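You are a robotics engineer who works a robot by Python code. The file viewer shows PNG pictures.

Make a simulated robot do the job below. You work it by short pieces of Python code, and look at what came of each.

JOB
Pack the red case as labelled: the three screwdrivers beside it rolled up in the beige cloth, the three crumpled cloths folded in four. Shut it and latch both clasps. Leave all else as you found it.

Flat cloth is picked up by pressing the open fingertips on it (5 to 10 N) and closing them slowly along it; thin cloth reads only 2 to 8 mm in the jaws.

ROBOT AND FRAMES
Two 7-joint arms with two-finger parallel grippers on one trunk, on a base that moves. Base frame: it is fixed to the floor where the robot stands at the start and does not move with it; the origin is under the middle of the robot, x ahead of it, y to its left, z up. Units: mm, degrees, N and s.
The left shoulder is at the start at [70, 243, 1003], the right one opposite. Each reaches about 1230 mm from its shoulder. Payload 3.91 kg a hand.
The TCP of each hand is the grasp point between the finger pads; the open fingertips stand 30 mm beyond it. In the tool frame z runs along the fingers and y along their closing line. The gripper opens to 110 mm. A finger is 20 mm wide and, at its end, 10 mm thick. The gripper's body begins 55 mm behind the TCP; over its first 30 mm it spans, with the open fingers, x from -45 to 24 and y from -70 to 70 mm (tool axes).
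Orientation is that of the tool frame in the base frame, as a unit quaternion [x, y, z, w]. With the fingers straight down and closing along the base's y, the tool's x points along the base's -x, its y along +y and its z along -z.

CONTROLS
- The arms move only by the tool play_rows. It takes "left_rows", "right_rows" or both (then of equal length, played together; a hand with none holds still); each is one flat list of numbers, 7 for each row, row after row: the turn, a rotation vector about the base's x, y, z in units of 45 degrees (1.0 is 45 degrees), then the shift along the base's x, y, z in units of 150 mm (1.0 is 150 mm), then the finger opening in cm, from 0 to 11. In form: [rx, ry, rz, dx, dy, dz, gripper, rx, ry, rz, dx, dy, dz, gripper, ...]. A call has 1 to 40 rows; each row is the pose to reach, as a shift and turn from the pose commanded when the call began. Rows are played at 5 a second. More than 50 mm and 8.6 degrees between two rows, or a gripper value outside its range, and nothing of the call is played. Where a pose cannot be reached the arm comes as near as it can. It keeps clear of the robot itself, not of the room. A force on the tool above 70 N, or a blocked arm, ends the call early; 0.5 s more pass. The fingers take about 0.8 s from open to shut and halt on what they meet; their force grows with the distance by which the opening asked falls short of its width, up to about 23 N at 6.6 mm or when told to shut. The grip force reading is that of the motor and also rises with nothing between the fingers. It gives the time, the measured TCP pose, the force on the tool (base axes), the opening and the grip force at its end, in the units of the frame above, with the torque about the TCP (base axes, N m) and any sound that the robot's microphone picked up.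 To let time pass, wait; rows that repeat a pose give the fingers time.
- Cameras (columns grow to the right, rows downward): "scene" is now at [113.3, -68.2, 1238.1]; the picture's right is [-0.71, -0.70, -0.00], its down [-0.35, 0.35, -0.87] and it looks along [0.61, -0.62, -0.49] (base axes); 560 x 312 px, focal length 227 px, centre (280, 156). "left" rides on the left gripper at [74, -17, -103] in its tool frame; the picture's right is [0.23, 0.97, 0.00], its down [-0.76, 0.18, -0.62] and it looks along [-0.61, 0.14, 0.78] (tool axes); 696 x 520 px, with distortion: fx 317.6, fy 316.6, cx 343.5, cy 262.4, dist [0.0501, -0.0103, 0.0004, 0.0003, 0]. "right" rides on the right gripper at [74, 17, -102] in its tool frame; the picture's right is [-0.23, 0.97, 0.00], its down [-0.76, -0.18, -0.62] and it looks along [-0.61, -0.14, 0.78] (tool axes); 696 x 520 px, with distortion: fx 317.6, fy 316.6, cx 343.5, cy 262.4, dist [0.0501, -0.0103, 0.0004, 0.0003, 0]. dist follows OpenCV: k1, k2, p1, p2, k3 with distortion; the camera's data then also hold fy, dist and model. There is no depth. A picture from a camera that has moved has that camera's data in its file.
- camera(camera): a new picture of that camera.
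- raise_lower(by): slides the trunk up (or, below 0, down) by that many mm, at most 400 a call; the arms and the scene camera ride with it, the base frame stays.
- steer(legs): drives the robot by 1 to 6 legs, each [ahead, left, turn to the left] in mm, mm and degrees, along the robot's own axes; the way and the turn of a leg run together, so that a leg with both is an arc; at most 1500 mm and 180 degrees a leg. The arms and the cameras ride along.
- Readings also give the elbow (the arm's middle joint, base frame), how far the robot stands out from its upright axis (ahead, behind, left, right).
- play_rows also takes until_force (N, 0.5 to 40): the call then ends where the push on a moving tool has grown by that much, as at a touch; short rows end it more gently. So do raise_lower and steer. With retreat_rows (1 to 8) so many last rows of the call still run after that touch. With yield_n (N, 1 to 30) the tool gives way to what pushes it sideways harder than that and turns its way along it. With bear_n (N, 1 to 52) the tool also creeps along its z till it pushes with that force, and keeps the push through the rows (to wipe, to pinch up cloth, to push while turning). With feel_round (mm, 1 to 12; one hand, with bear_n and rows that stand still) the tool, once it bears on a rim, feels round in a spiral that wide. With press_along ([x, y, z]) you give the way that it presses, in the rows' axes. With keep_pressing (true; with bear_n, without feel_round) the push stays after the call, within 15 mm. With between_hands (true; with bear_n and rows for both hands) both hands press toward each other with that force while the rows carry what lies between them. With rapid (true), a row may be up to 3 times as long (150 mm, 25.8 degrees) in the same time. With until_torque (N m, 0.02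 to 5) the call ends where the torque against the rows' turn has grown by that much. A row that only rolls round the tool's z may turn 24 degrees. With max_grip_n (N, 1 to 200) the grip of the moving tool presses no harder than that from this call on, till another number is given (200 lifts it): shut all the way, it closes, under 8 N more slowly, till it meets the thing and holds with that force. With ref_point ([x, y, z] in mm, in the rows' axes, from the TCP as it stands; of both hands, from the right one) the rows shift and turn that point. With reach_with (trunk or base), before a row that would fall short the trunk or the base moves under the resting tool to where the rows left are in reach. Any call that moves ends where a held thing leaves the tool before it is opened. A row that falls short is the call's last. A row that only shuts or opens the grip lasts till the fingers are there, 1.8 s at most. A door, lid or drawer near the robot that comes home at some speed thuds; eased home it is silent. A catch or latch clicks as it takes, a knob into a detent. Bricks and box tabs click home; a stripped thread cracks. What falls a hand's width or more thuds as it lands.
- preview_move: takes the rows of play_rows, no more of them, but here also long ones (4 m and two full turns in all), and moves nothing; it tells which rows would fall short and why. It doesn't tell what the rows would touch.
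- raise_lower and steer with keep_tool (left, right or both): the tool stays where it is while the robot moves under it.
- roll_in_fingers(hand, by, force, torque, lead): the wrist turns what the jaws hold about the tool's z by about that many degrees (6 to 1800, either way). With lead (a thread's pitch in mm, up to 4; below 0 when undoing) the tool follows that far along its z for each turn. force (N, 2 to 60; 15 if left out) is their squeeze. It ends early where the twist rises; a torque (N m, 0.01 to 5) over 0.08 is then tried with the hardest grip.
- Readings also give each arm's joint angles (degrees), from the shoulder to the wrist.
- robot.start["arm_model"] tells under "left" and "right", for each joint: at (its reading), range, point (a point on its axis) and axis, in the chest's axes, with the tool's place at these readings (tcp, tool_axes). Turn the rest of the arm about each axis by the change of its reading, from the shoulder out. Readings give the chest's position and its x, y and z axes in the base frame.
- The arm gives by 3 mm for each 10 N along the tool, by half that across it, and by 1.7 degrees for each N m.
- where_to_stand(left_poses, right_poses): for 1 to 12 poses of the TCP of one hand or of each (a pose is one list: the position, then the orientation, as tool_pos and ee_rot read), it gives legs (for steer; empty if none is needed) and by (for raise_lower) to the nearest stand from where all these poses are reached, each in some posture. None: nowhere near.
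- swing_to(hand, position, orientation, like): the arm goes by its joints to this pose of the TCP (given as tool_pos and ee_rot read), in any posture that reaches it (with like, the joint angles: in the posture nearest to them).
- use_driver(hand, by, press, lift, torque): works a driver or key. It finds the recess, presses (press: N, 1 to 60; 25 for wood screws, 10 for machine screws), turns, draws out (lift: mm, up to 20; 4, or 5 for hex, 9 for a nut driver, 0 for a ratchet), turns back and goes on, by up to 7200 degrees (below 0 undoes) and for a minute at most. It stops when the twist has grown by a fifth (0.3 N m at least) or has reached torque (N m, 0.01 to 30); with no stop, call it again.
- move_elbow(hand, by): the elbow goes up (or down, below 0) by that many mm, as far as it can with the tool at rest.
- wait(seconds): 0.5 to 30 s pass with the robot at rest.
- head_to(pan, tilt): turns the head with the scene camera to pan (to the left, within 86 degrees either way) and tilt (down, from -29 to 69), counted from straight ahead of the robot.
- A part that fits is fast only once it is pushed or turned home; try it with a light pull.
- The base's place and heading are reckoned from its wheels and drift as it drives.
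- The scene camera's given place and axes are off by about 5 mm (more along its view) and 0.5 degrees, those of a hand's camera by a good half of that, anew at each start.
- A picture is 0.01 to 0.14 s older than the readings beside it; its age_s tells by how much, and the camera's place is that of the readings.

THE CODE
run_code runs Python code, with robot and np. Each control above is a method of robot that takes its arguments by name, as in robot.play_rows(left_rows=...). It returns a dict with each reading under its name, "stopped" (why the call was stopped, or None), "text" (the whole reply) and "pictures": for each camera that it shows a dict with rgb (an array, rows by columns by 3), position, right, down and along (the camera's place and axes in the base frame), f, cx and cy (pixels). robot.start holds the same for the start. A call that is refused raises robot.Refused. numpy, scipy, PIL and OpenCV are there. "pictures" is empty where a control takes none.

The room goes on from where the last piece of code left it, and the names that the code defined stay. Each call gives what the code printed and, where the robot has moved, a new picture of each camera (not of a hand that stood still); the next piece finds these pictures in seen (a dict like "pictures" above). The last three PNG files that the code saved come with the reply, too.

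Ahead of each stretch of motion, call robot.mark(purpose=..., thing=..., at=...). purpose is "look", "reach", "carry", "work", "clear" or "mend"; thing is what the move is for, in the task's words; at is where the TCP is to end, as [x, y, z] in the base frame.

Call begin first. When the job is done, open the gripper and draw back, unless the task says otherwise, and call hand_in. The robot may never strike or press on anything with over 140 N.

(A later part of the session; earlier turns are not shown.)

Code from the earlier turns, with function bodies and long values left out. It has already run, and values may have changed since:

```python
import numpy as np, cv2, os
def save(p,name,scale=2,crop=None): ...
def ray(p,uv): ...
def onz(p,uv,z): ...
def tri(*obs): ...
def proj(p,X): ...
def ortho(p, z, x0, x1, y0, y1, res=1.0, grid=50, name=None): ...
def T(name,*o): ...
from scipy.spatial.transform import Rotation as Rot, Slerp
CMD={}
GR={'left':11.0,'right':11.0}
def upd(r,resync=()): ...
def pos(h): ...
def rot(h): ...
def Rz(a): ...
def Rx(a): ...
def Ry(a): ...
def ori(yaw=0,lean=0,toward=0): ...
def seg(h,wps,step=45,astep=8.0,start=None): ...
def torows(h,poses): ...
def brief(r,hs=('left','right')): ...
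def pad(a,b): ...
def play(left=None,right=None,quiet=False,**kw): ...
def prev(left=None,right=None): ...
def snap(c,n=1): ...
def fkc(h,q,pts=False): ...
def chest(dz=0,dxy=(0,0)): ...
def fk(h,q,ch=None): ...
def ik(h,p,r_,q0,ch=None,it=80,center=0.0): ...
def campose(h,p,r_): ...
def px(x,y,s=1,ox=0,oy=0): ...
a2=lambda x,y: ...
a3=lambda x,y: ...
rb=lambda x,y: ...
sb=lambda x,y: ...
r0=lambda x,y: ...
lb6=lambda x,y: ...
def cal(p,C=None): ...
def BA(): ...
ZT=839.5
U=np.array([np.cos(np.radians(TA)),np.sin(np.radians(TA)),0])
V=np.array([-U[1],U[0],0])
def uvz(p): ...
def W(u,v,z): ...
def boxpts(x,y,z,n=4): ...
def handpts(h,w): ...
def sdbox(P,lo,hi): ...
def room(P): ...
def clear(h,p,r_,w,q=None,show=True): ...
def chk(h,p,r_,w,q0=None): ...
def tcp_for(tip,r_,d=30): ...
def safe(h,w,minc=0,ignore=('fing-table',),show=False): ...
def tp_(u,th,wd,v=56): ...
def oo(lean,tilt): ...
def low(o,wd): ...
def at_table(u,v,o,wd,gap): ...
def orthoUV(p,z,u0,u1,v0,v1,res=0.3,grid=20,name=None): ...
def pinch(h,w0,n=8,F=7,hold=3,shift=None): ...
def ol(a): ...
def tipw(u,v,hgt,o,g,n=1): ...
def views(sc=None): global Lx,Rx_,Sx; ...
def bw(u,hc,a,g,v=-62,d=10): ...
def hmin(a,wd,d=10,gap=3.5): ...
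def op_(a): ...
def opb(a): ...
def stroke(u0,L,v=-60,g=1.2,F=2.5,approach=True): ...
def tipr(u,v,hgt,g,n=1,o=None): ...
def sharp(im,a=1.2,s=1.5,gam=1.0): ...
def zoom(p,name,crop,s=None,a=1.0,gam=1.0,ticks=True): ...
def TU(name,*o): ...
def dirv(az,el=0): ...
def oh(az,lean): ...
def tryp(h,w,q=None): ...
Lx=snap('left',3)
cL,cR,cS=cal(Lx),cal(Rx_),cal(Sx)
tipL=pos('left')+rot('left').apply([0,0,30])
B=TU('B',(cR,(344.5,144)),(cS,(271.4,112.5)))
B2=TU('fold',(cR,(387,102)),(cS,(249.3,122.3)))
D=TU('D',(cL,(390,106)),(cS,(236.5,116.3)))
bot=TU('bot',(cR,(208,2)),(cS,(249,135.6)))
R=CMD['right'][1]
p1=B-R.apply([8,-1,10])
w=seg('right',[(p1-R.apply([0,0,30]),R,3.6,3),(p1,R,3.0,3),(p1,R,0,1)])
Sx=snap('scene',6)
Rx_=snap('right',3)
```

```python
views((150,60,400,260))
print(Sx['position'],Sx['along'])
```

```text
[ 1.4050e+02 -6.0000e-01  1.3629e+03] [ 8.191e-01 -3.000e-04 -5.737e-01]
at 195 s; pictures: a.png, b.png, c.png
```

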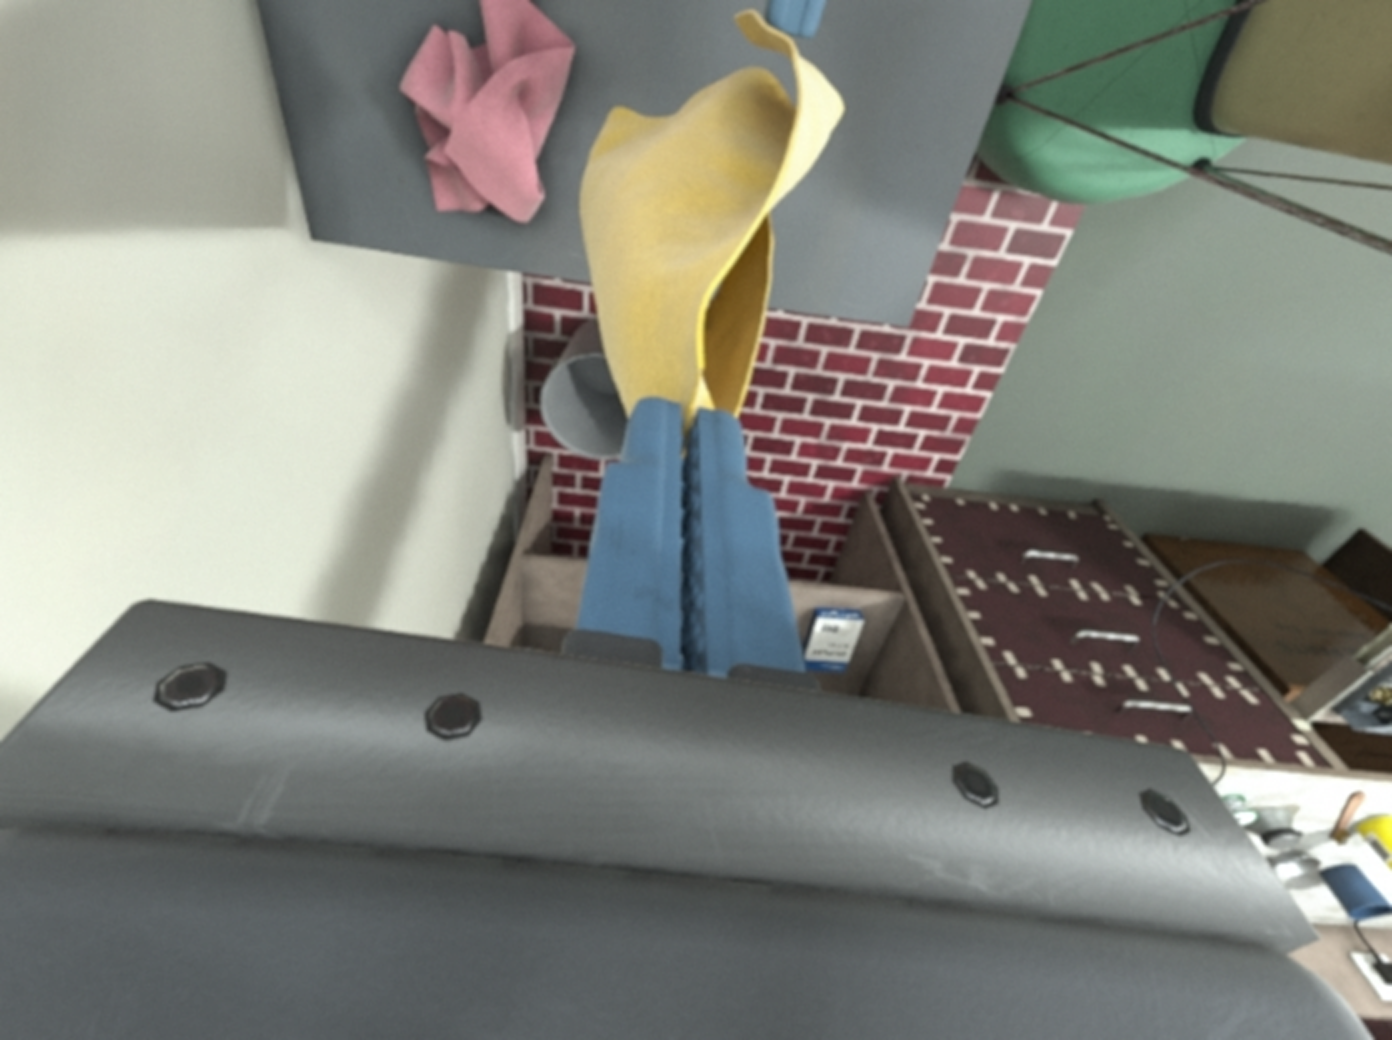

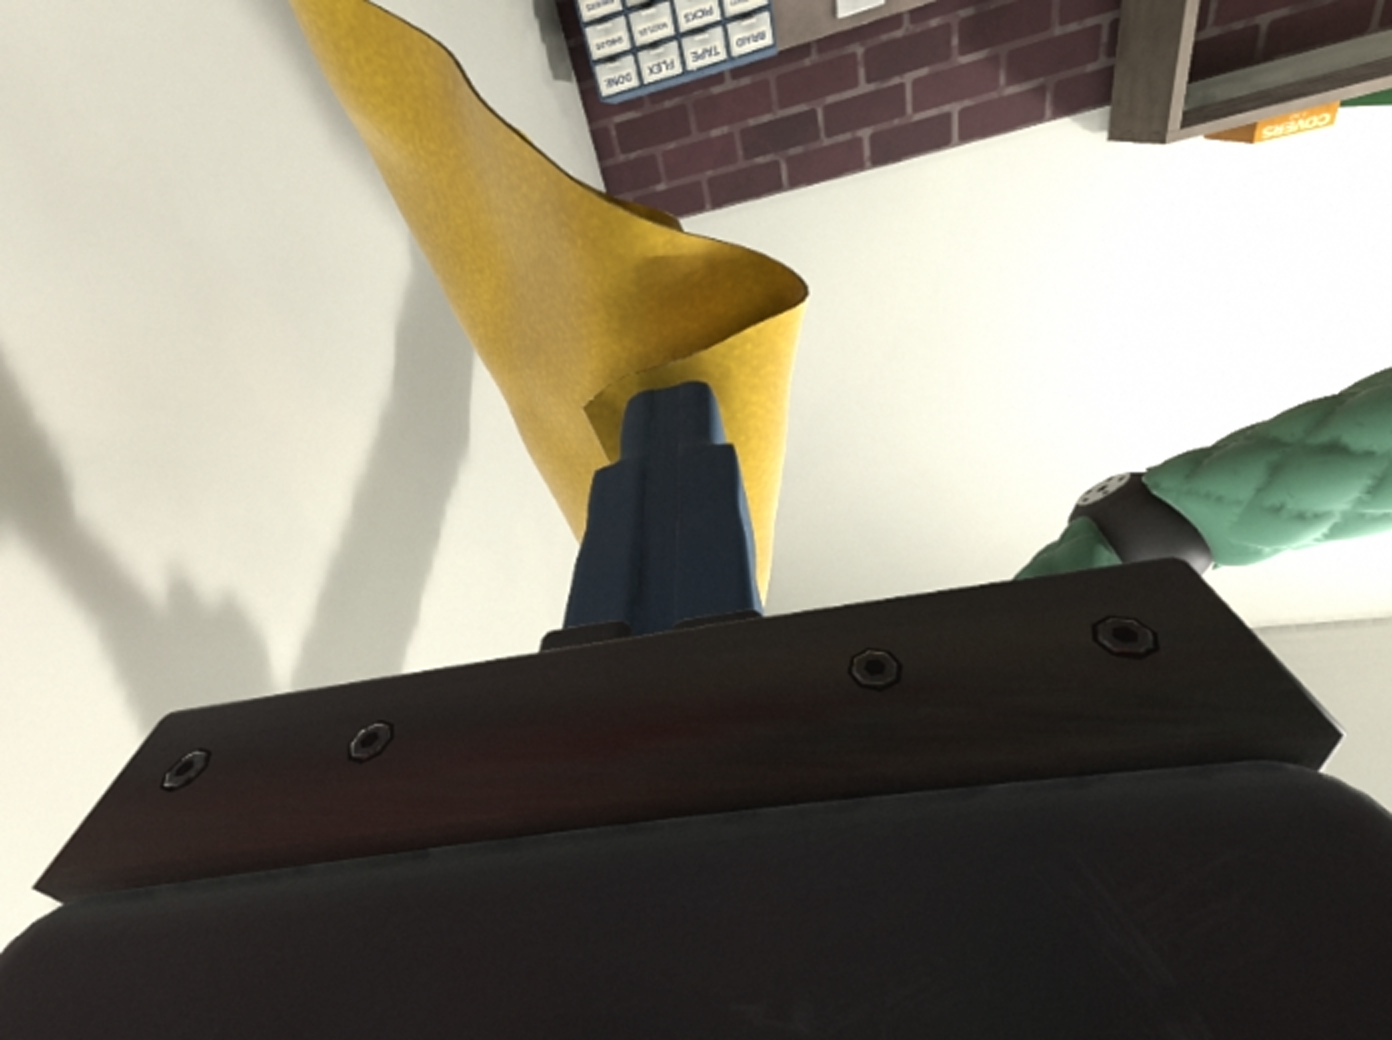

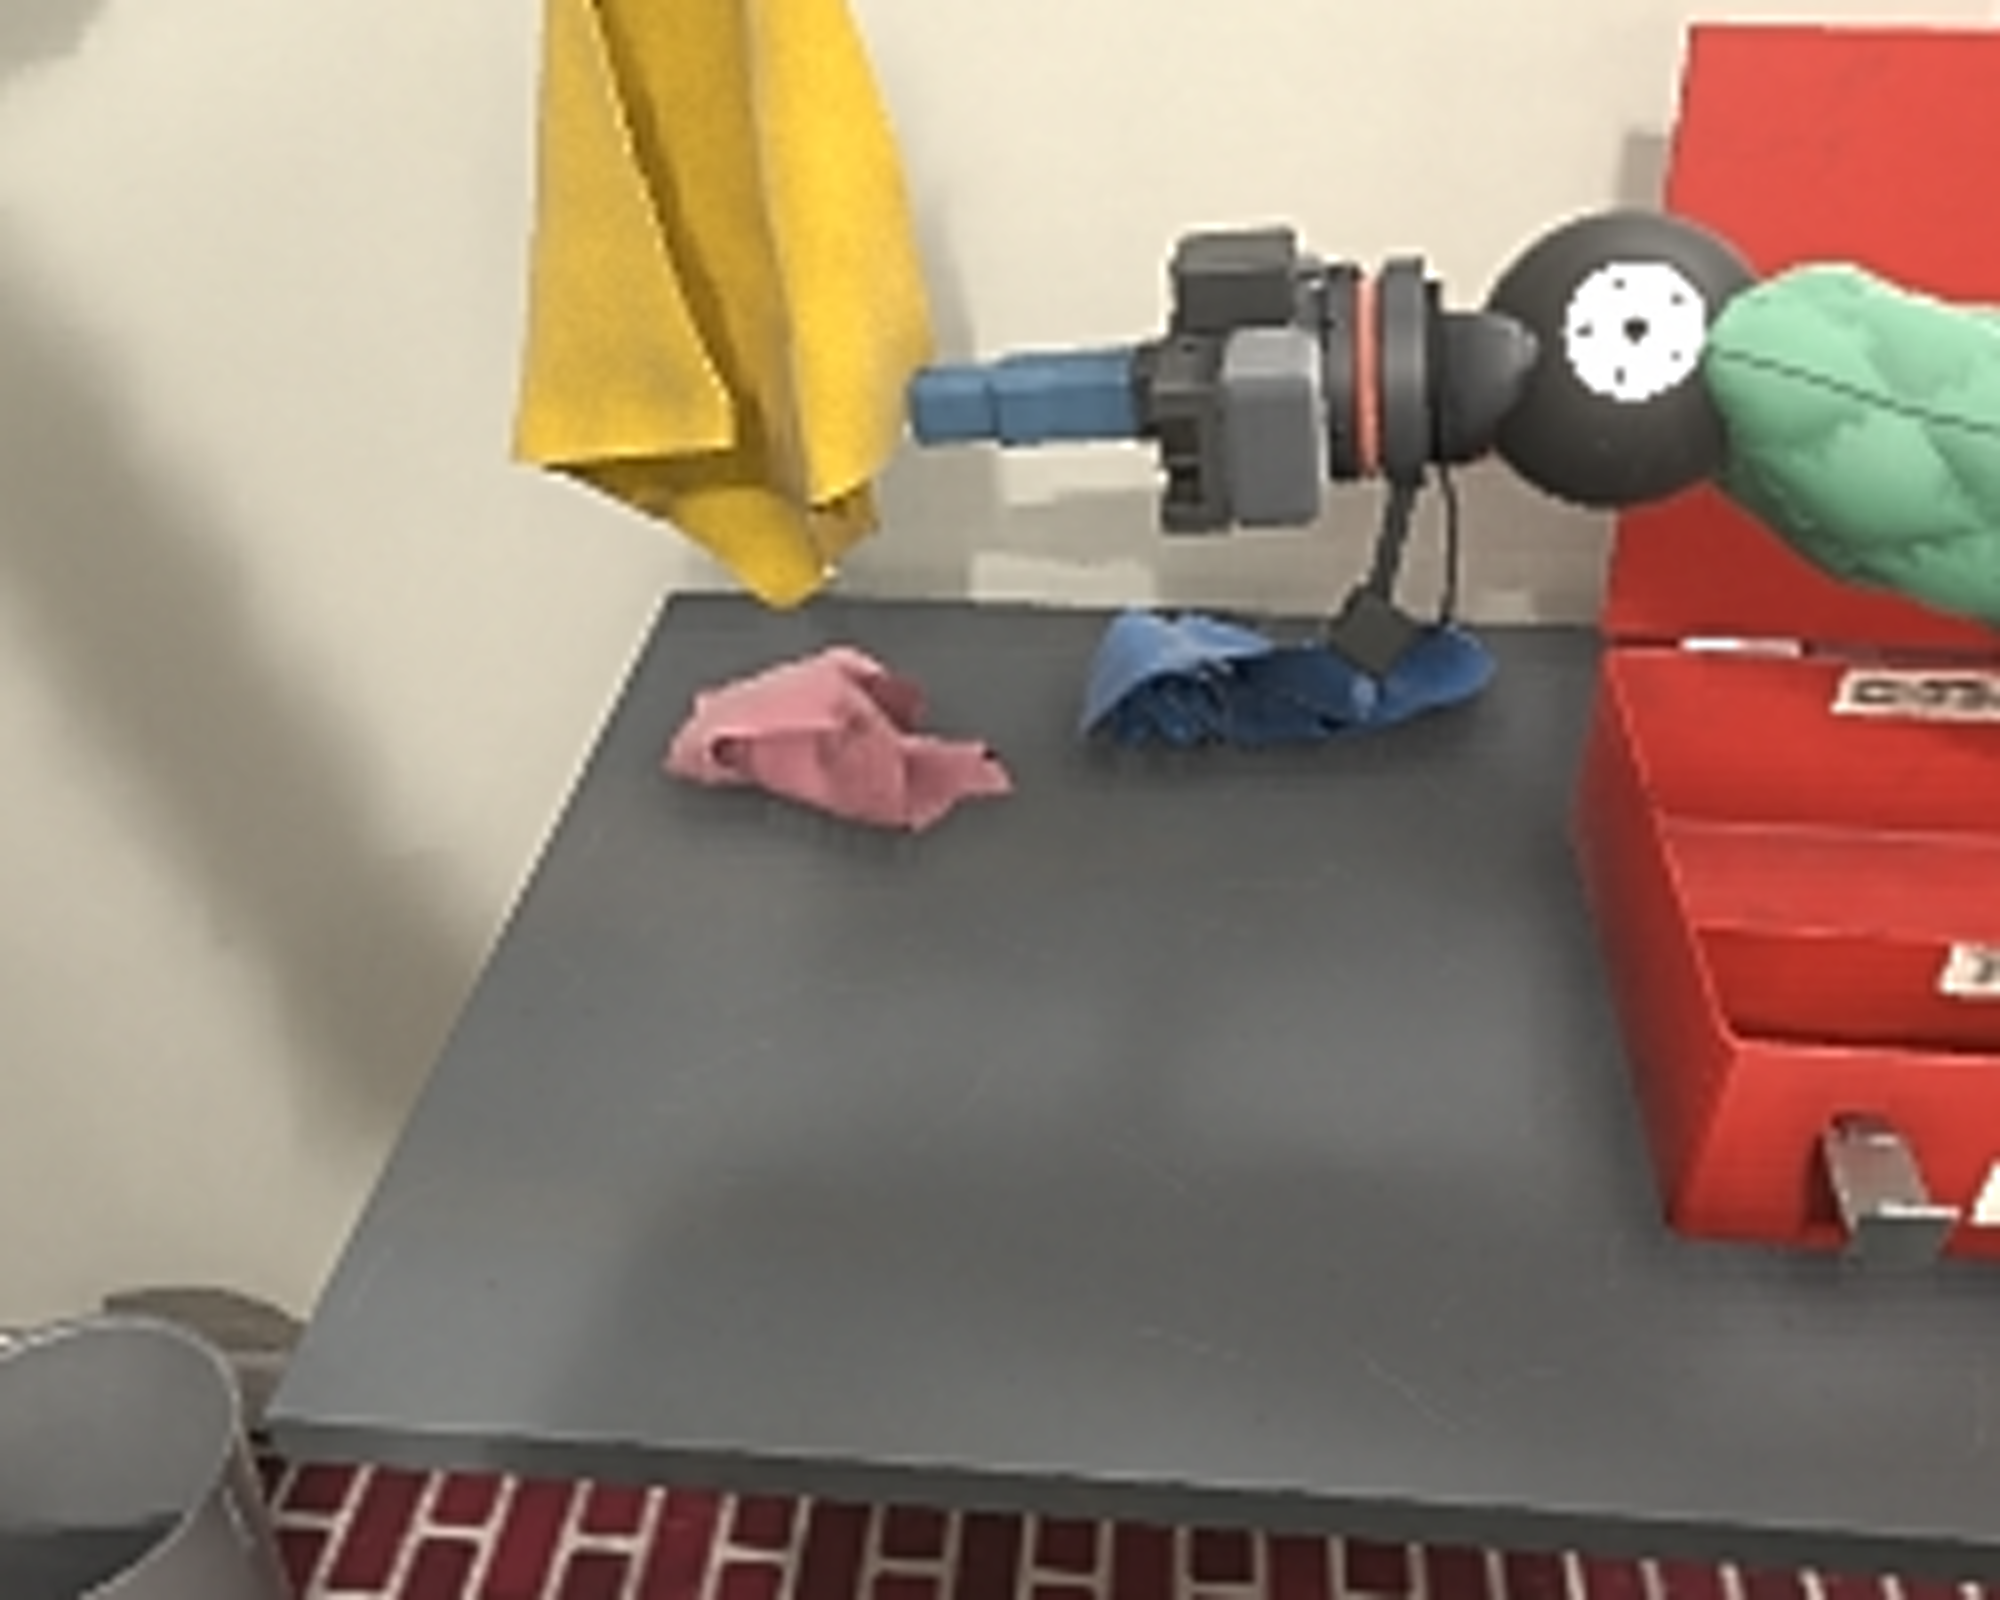

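```python
zoom(Lx,'a.png',(320,0,460,130)); zoom(Rx_,'b.png',(250,110,430,260))
cl,cr,cs=cal(Lx),cal(Rx_),cal(Sx)
B=TU('B',(cl,(371,7)),(cr,(292,203)))
print(uvz(pos('right')+rot('right').apply([0,0,30]))-[0,0,ZT])
print(uvz(pos('left')+rot('left').apply([0,0,30]))-[0,0,ZT])
print(proj(cs,B))
```

```text
B uvh [708.6  91.3 263.9] [2.0, 2.0]
[687.65352168  94.43103257 273.32721715]
[719.79753873 170.46964929 472.7004799 ]
[[265.96245964 110.5915223 ]]
at 195 s; pictures: a.png, b.png
```

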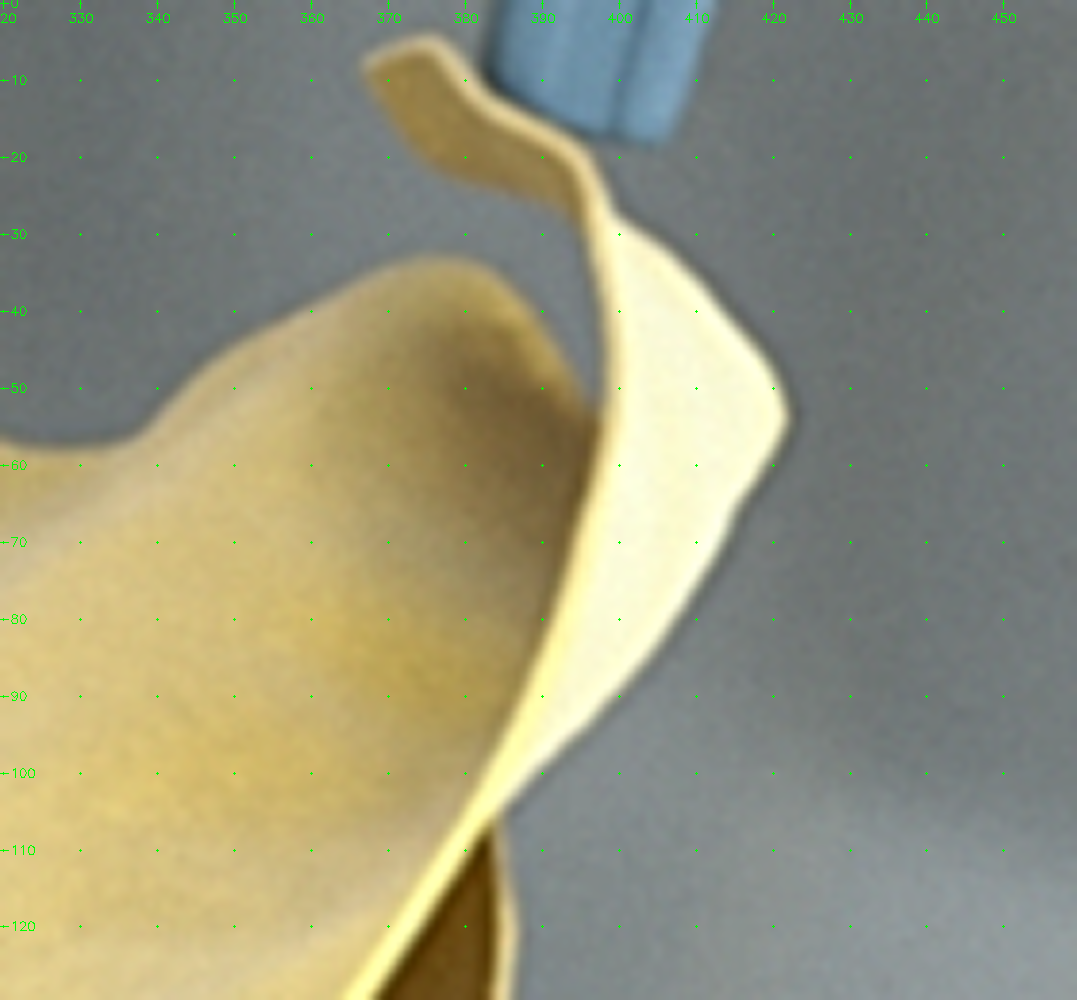

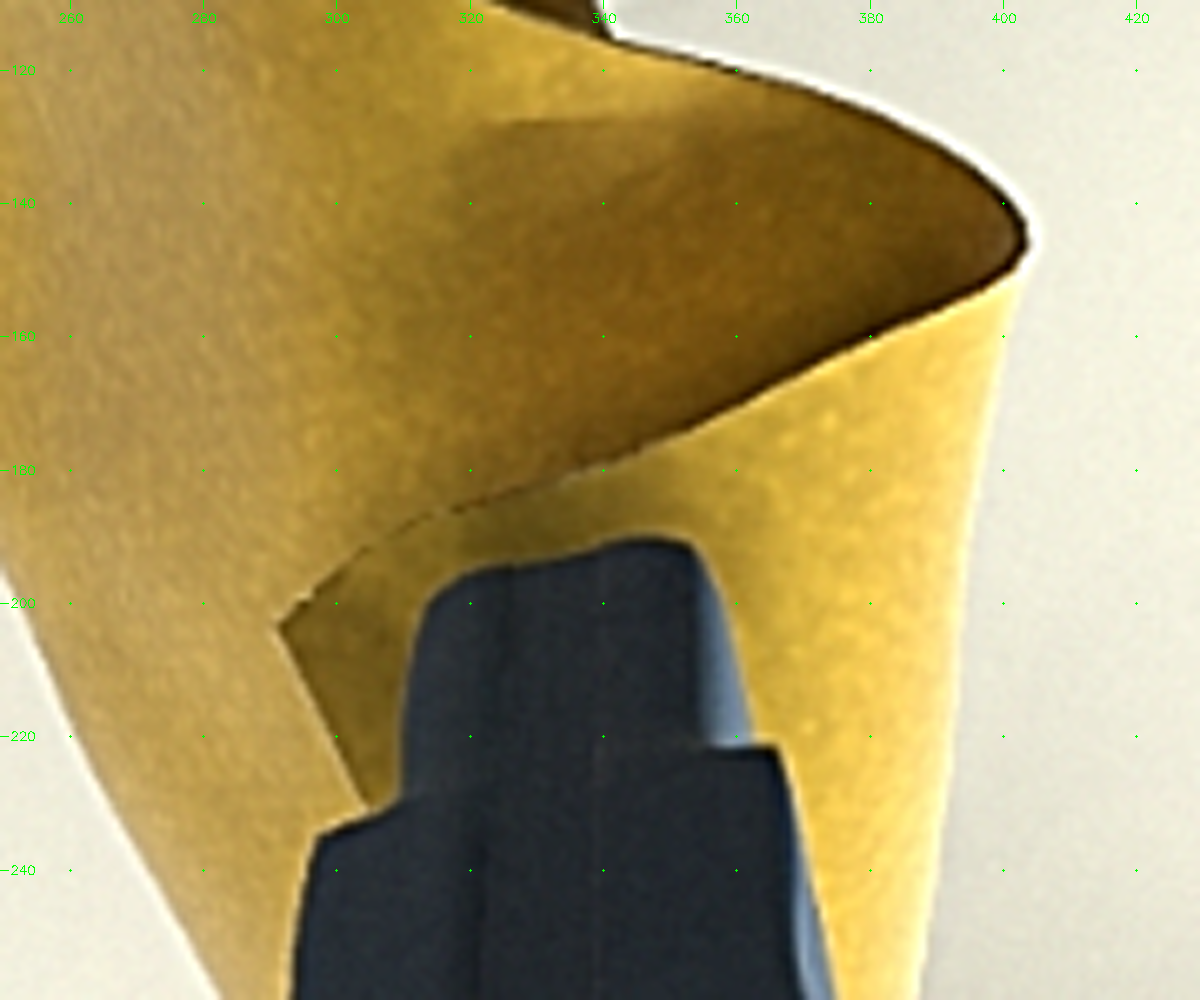

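```python
o=oh(92,82)
w=seg('right',[tipw(684,48,272,o,6.0,4)])
safe('right',w)
robot.mark(purpose='mend',thing='yellow cloth',at=list(w[-1][0]))
r=play(right=w)
views((200,60,330,160))
```

```text
right rows 4 worst ('fore-case', np.float64(53.333317059772384), 3) ikerr 0.0 qend [ 68.  50. -61. 115. 136. -39. -52.]
t 195.8 stopped: None
  right [686.4, -44.1, 1115.2] F [0.2, -0.2, 0.7] w 60.1 gf 0.0 q [67.7, 49.5, -61.5, 114.8, 136.3, -39.3, -52.3] elb [424.0, -633.0, 1010.0]
  > right joints allow a turn about the tool's z of: [240.0, -140.0]
at 196 s; pictures: scene, right, a.png, b.png, c.png
```

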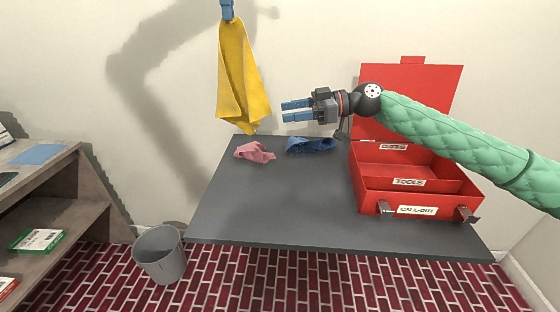

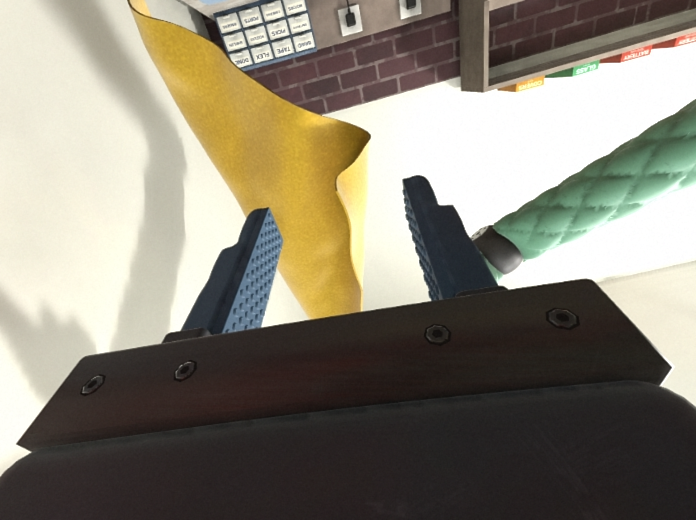

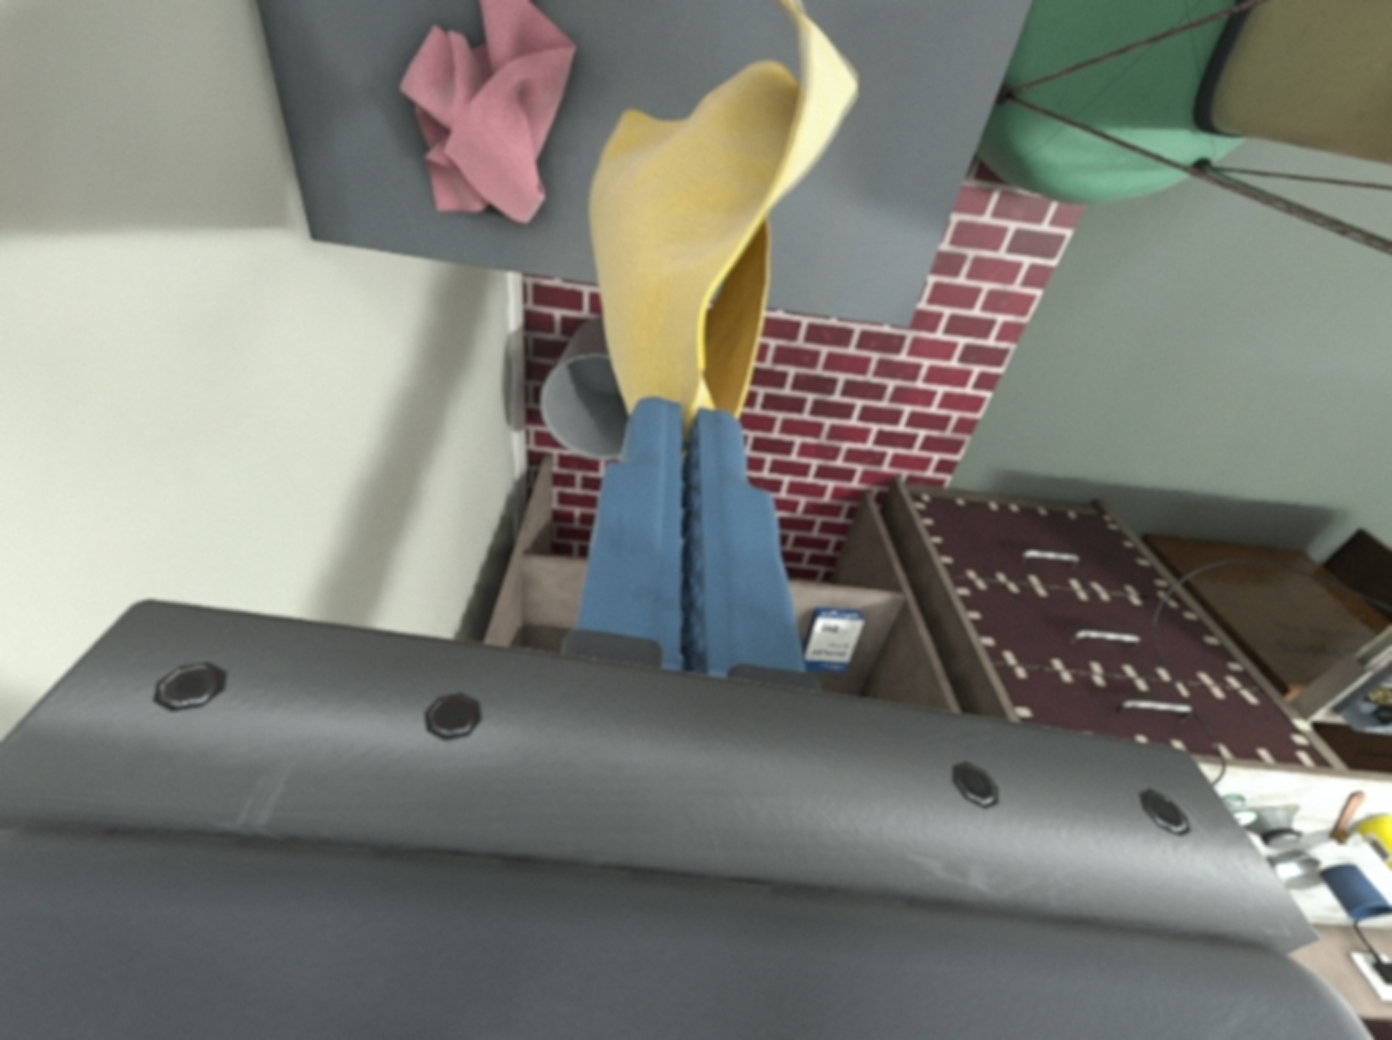

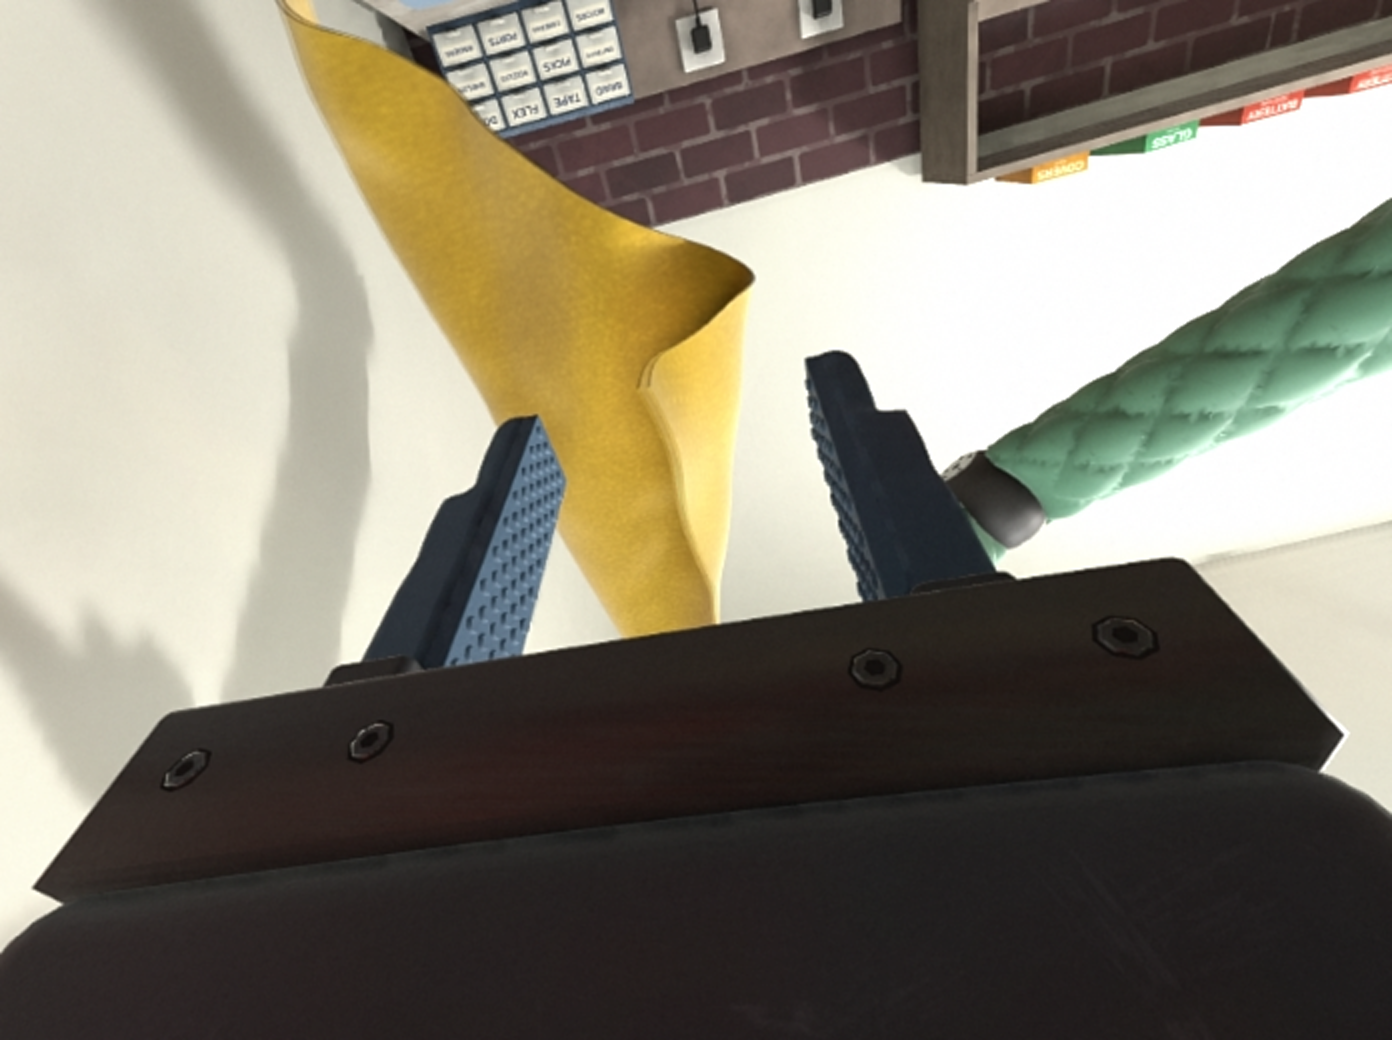

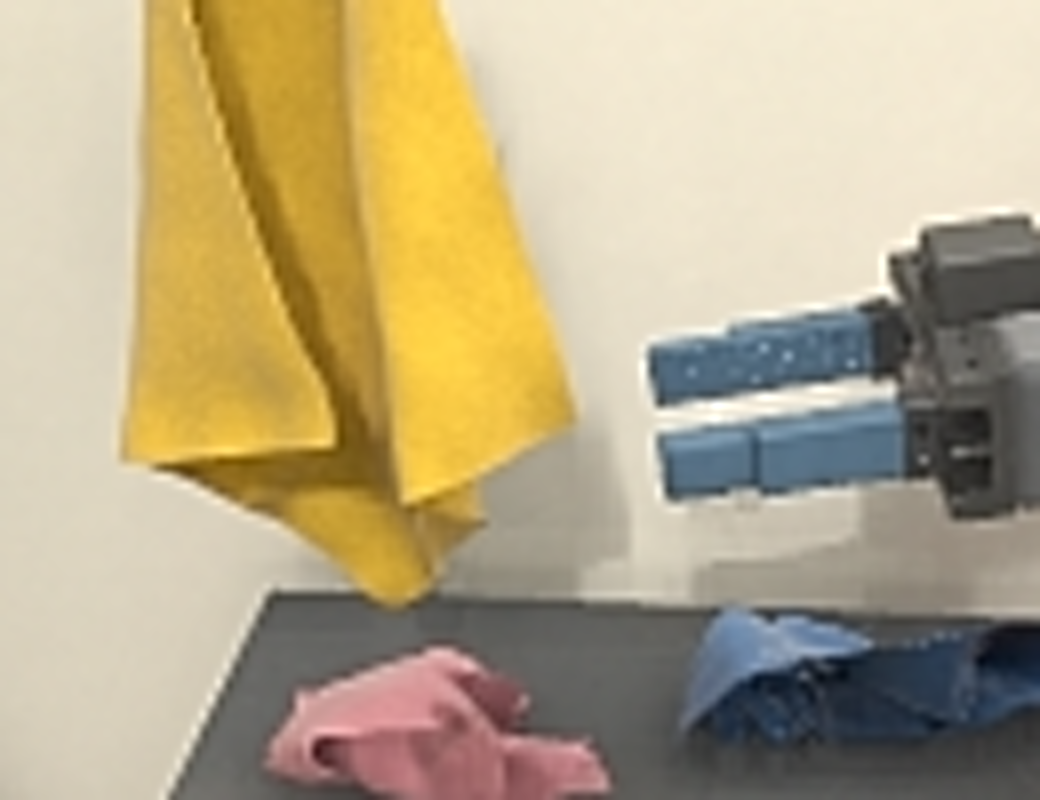

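```python
cl,cr,cs=cal(Lx),cal(Rx_),cal(Sx)
B=TU('B',(cs,(200+577/8-.5,60+421/8-.5)),(cr,(322,193)))
Fo=TU('fold',(cs,(200+402/8-.5,60+503/8-.5)),(cr,(376,139)))
o=rot('right');tp=pos('right')+o.apply([0,0,30])
print('B tool',o.inv().apply(B-tp),'fold',o.inv().apply(Fo-tp))
print(uvz(tp)-[0,0,ZT])
zoom(Rx_,'b.png',(250,110,430,320))
```

```text
B uvh [693.3  73.8 267.7] [0.9, 0.9]
fold uvh [651.8 125.3 257.2] [1.4, 1.4]
B tool [  0.40503386 -12.75638345  24.94215712] fold [ 3.37524906 21.72814978 82.18553918]
[683.76749818  47.76614322 271.60324255]
at 196 s; pictures: b.png
```

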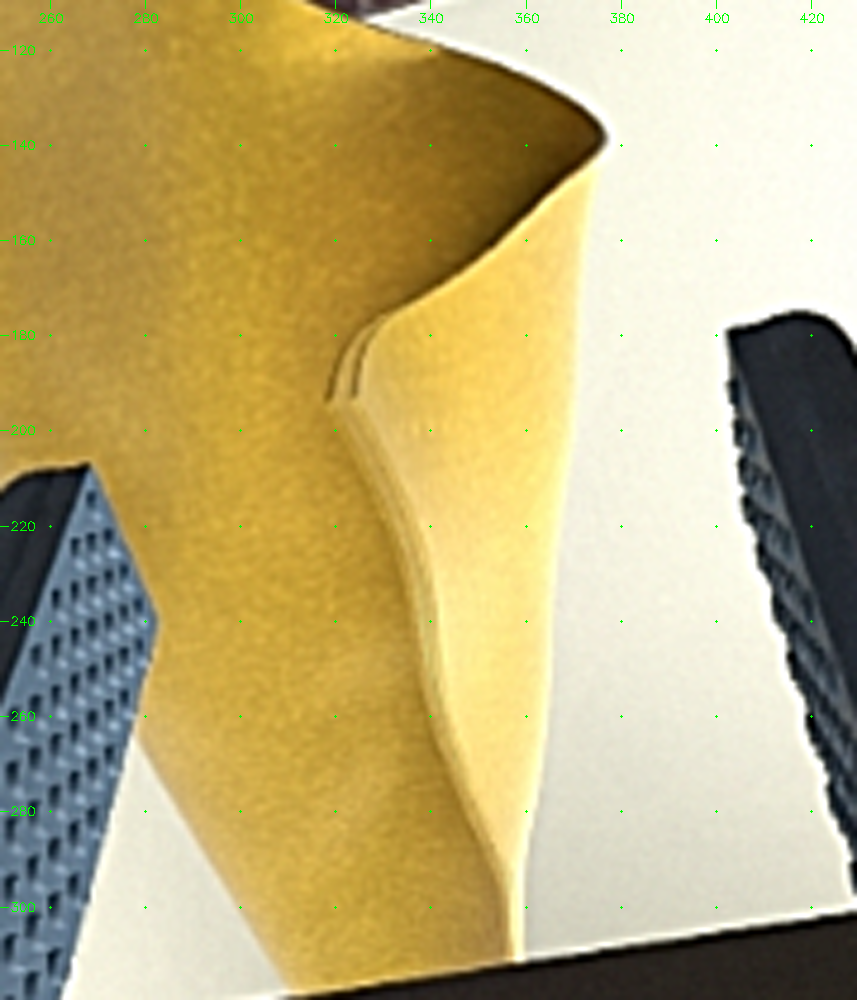

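```python
p1=pos('right')+o.apply([-7,-4,49])
o=CMD['right'][1]
w=seg('right',[(p1,o,5.6,4),(p1,o,0.0,5),(p1,o,0,1)])
safe('right',w)
robot.mark(purpose='mend',thing='yellow cloth',at=list(p1))
r=play(right=w)
views((200,60,330,160))
```

```text
right rows 10 worst ('fore-case', np.float64(42.178284316632514), 3) ikerr 0.2 qend [ 70.  45. -65. 115. 133. -36. -49.]
t 199.2 stopped: None
  right [687.8, 5.9, 1114.7] F [0.2, -0.4, 0.2] w 2.0 gf 23.3 q [69.9, 45.2, -64.6, 114.3, 132.5, -35.7, -49.0] elb [456.0, -603.0, 1012.0]
  > right joints allow a turn about the tool's z of: [240.0, -140.0]
at 199 s; pictures: scene, right, a.png, b.png, c.png
```

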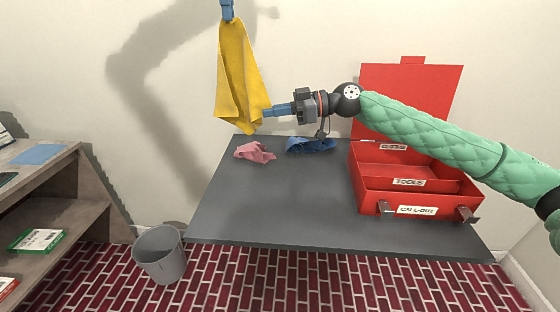

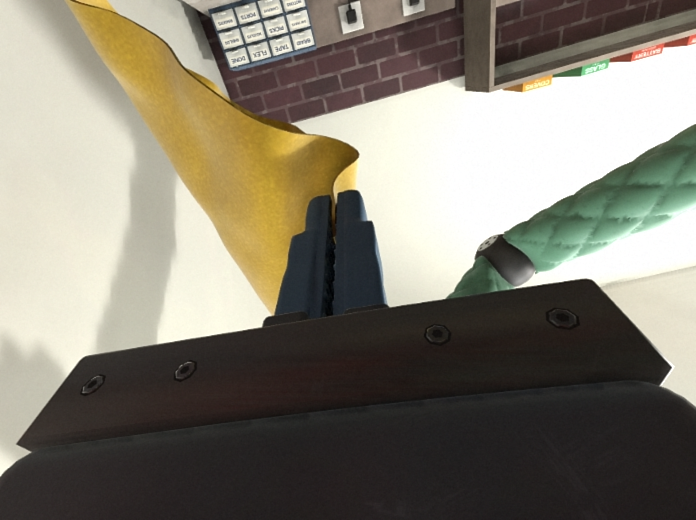

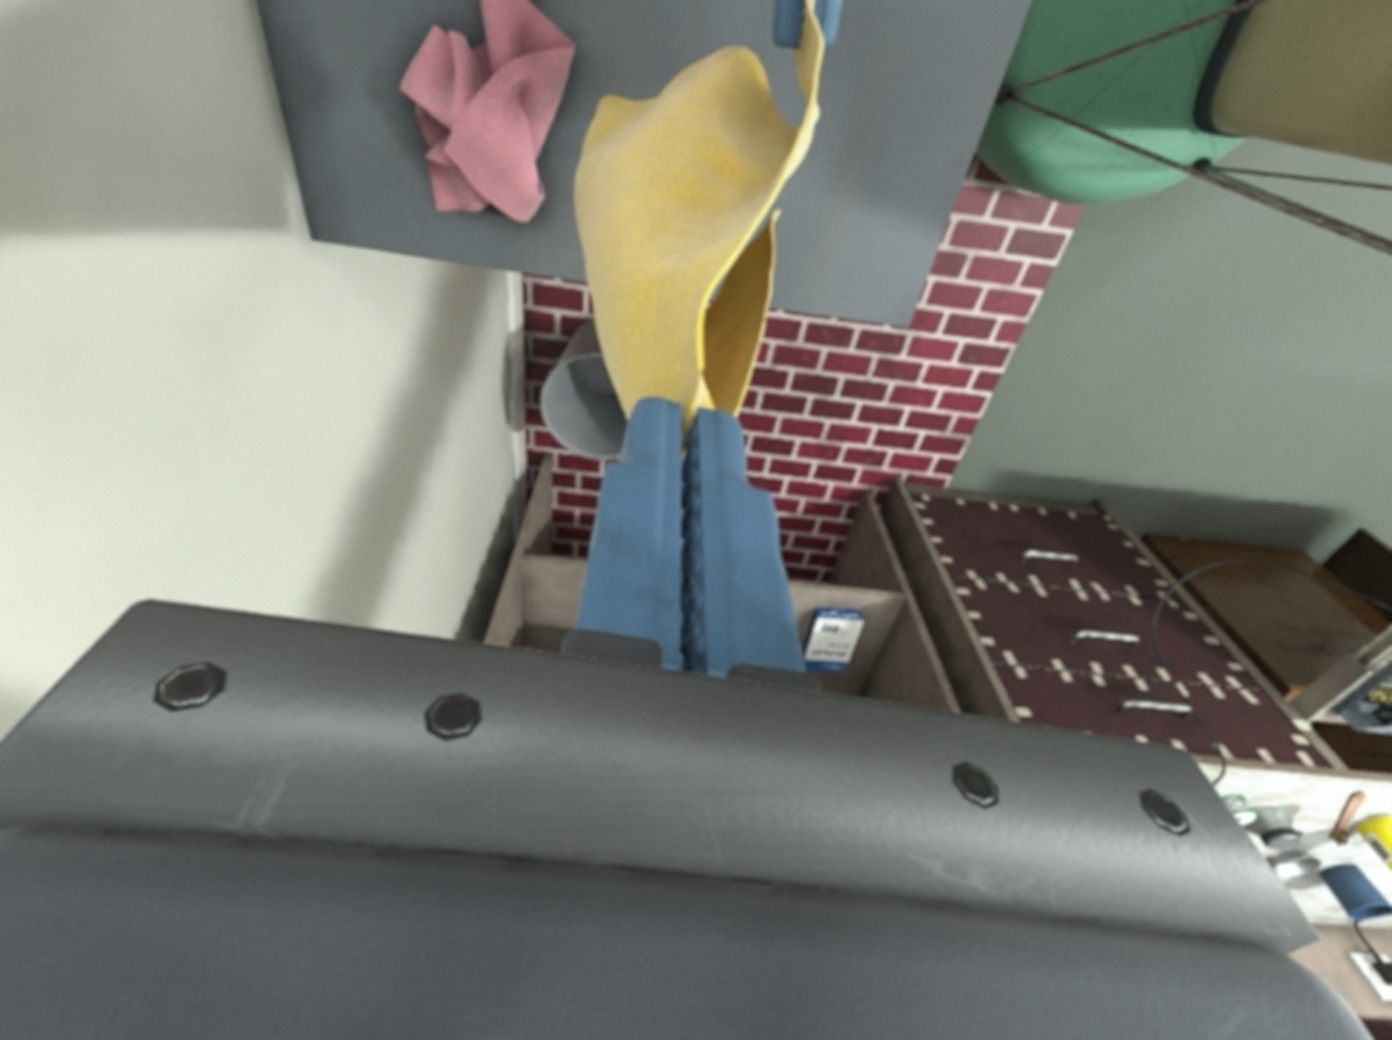

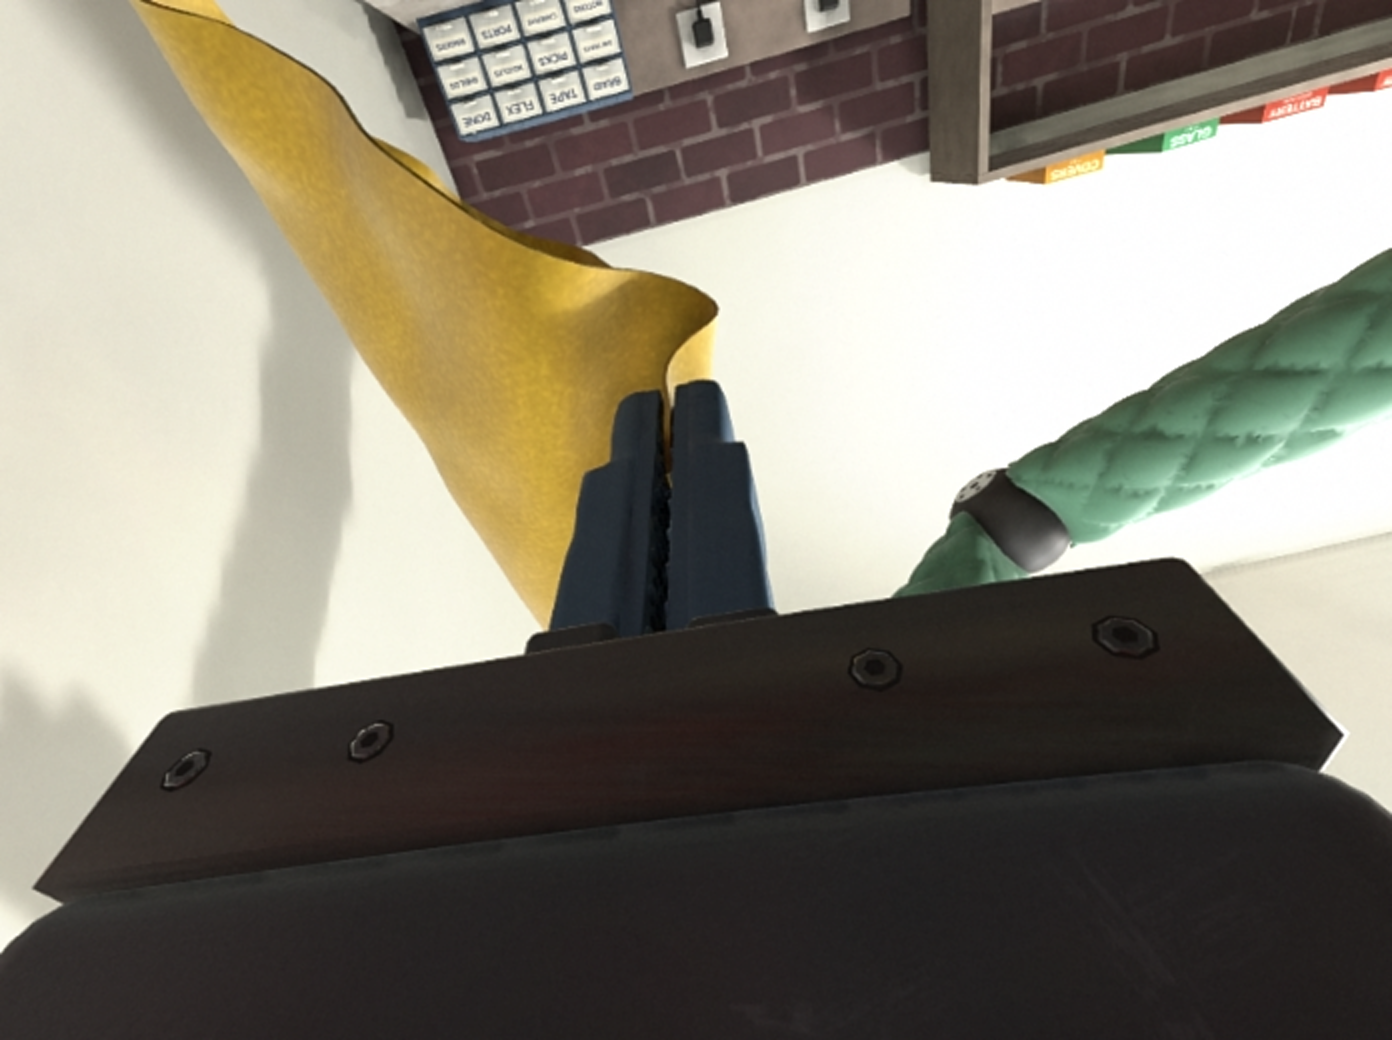

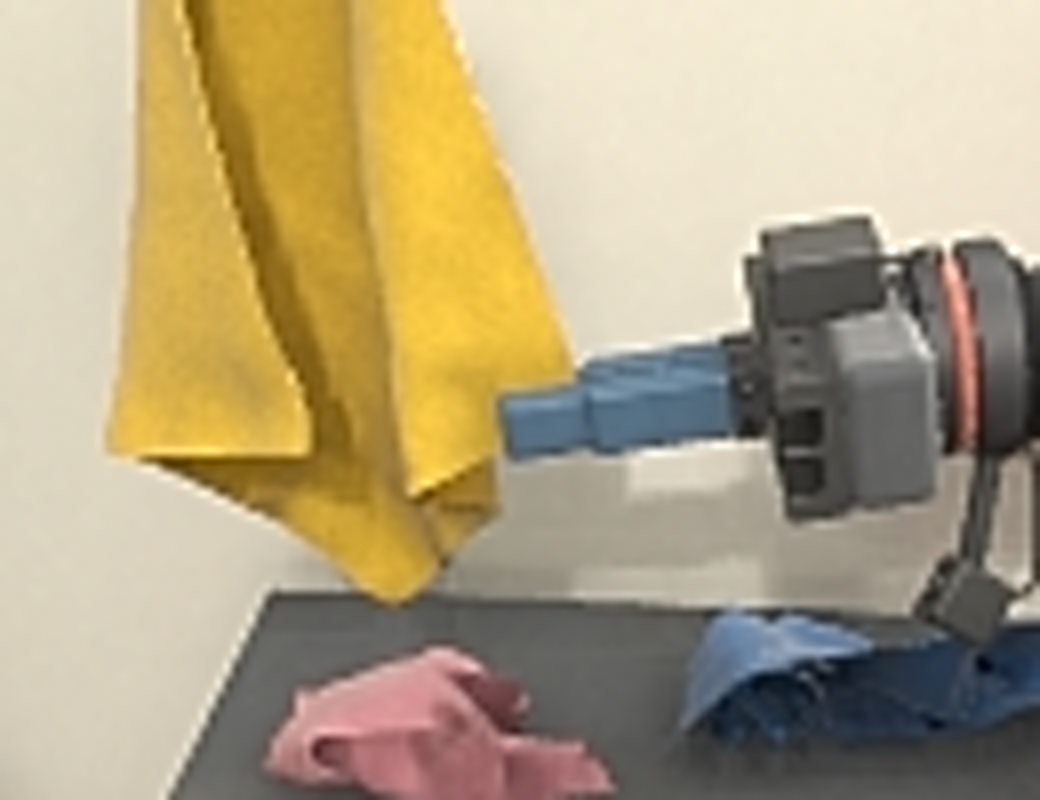

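```python
from scipy.spatial.transform import Slerp
DG={'left':28,'right':20}
def gp(h,c=None):
    p,o=c or CMD[h];return p+o.apply([0,0,DG[h]])
def two(wps,start=None,step=38,astep=7.5):
    """wps: (GL,GR,oL,oR[,n]) grasp points in base frame; the span is interpolated by length and direction"""
    if start is None: a=(gp('left'),gp('right'),CMD['left'][1],CMD['right'][1])
    else: a=start
    L=[];R=[]
    for b in wps:
        m0,m1=(a[0]+a[1])/2,(b[0]+b[1])/2;d0,d1=a[0]-a[1],b[0]-b[1];l0,l1=np.linalg.norm(d0),np.linalg.norm(d1)
        ax=np.cross(d0/l0,d1/l1);an=np.arctan2(np.linalg.norm(ax),d0@d1/l0/l1);ax=ax/max(np.linalg.norm(ax),1e-9)
        dl,dr=(b[2]*a[2].inv()).as_rotvec(),(b[3]*a[3].inv()).as_rotvec()
        n=int(max(1,np.ceil((np.linalg.norm(m1-m0)+an*l0/2)/step),np.ceil(np.degrees(max(np.linalg.norm(dl),np.linalg.norm(dr)))/astep),b[4] if len(b)>4 else 1))
        for i in range(1,n+1):
            t=i/n;m=m0+(m1-m0)*t;d=Rot.from_rotvec(ax*an*t).apply(d0/l0)*(l0+(l1-l0)*t)
            oL=Rot.from_rotvec(dl*t)*a[2];oR=Rot.from_rotvec(dr*t)*a[3]
            L.append((m+d/2-oL.apply([0,0,DG['left']]),oL,0.0));R.append((m-d/2-oR.apply([0,0,DG['right']]),oR,0.0))
        a=b
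    return L,R
def leanU(o,a): return Rot.from_rotvec(-V*np.radians(a))*o   # a>0: tips point to +u
oL0=ori(84.8,20,-95.2);oR0=oh(84.8,20)
print(leanU(oR0,30).apply([0,0,1])@U)
def st(u,vc,h,span,a=0,n=1,oL=None,oR=None): return (W(u,vc+span/2,ZT+h),W(u,vc-span/2,ZT+h),leanU(oL or oL0,a),leanU(oR or oR0,a),n)
print(np.linalg.norm(gp('left')-gp('right')))
L,R=two([st(540,90,300,214)])
print(len(L),tryp('left',L),tryp('right',R))
L2,R2=two([st(540,90,300,214),st(560,90,225,214),st(770,90,120,214,-10),st(700,90,100,214,15),st(600,90,15,214,35)])
print(len(L2),tryp('left',L2),tryp('right',R2))
prev(L,R)
```

```text
0.4698463103929542
223.04227070080205
9 (array([ 134.,   54., -114.,  127.,  127.,  -69.,  149.]), 0, 'body-wall', 266, 4, array([ 329.,  664., 1362.])) (array([110.,  49., -85., 130., 113., -76.,  -2.]), 0, 'fore-case', 82, 7, array([ 433., -624., 1268.]))
27 (array([  91.,   60., -107.,  137.,   46.,  -51.,  171.]), 0, 'body-table', 34, 17, array([ 370.,  697., 1129.])) (array([  88.,   49., -105.,  139.,   37.,  -66.,   13.]), 0, 'cam-case', 28, 11, array([ 456., -623., 1112.]))
every row is in reach
at 199 s; pictures: scene
```

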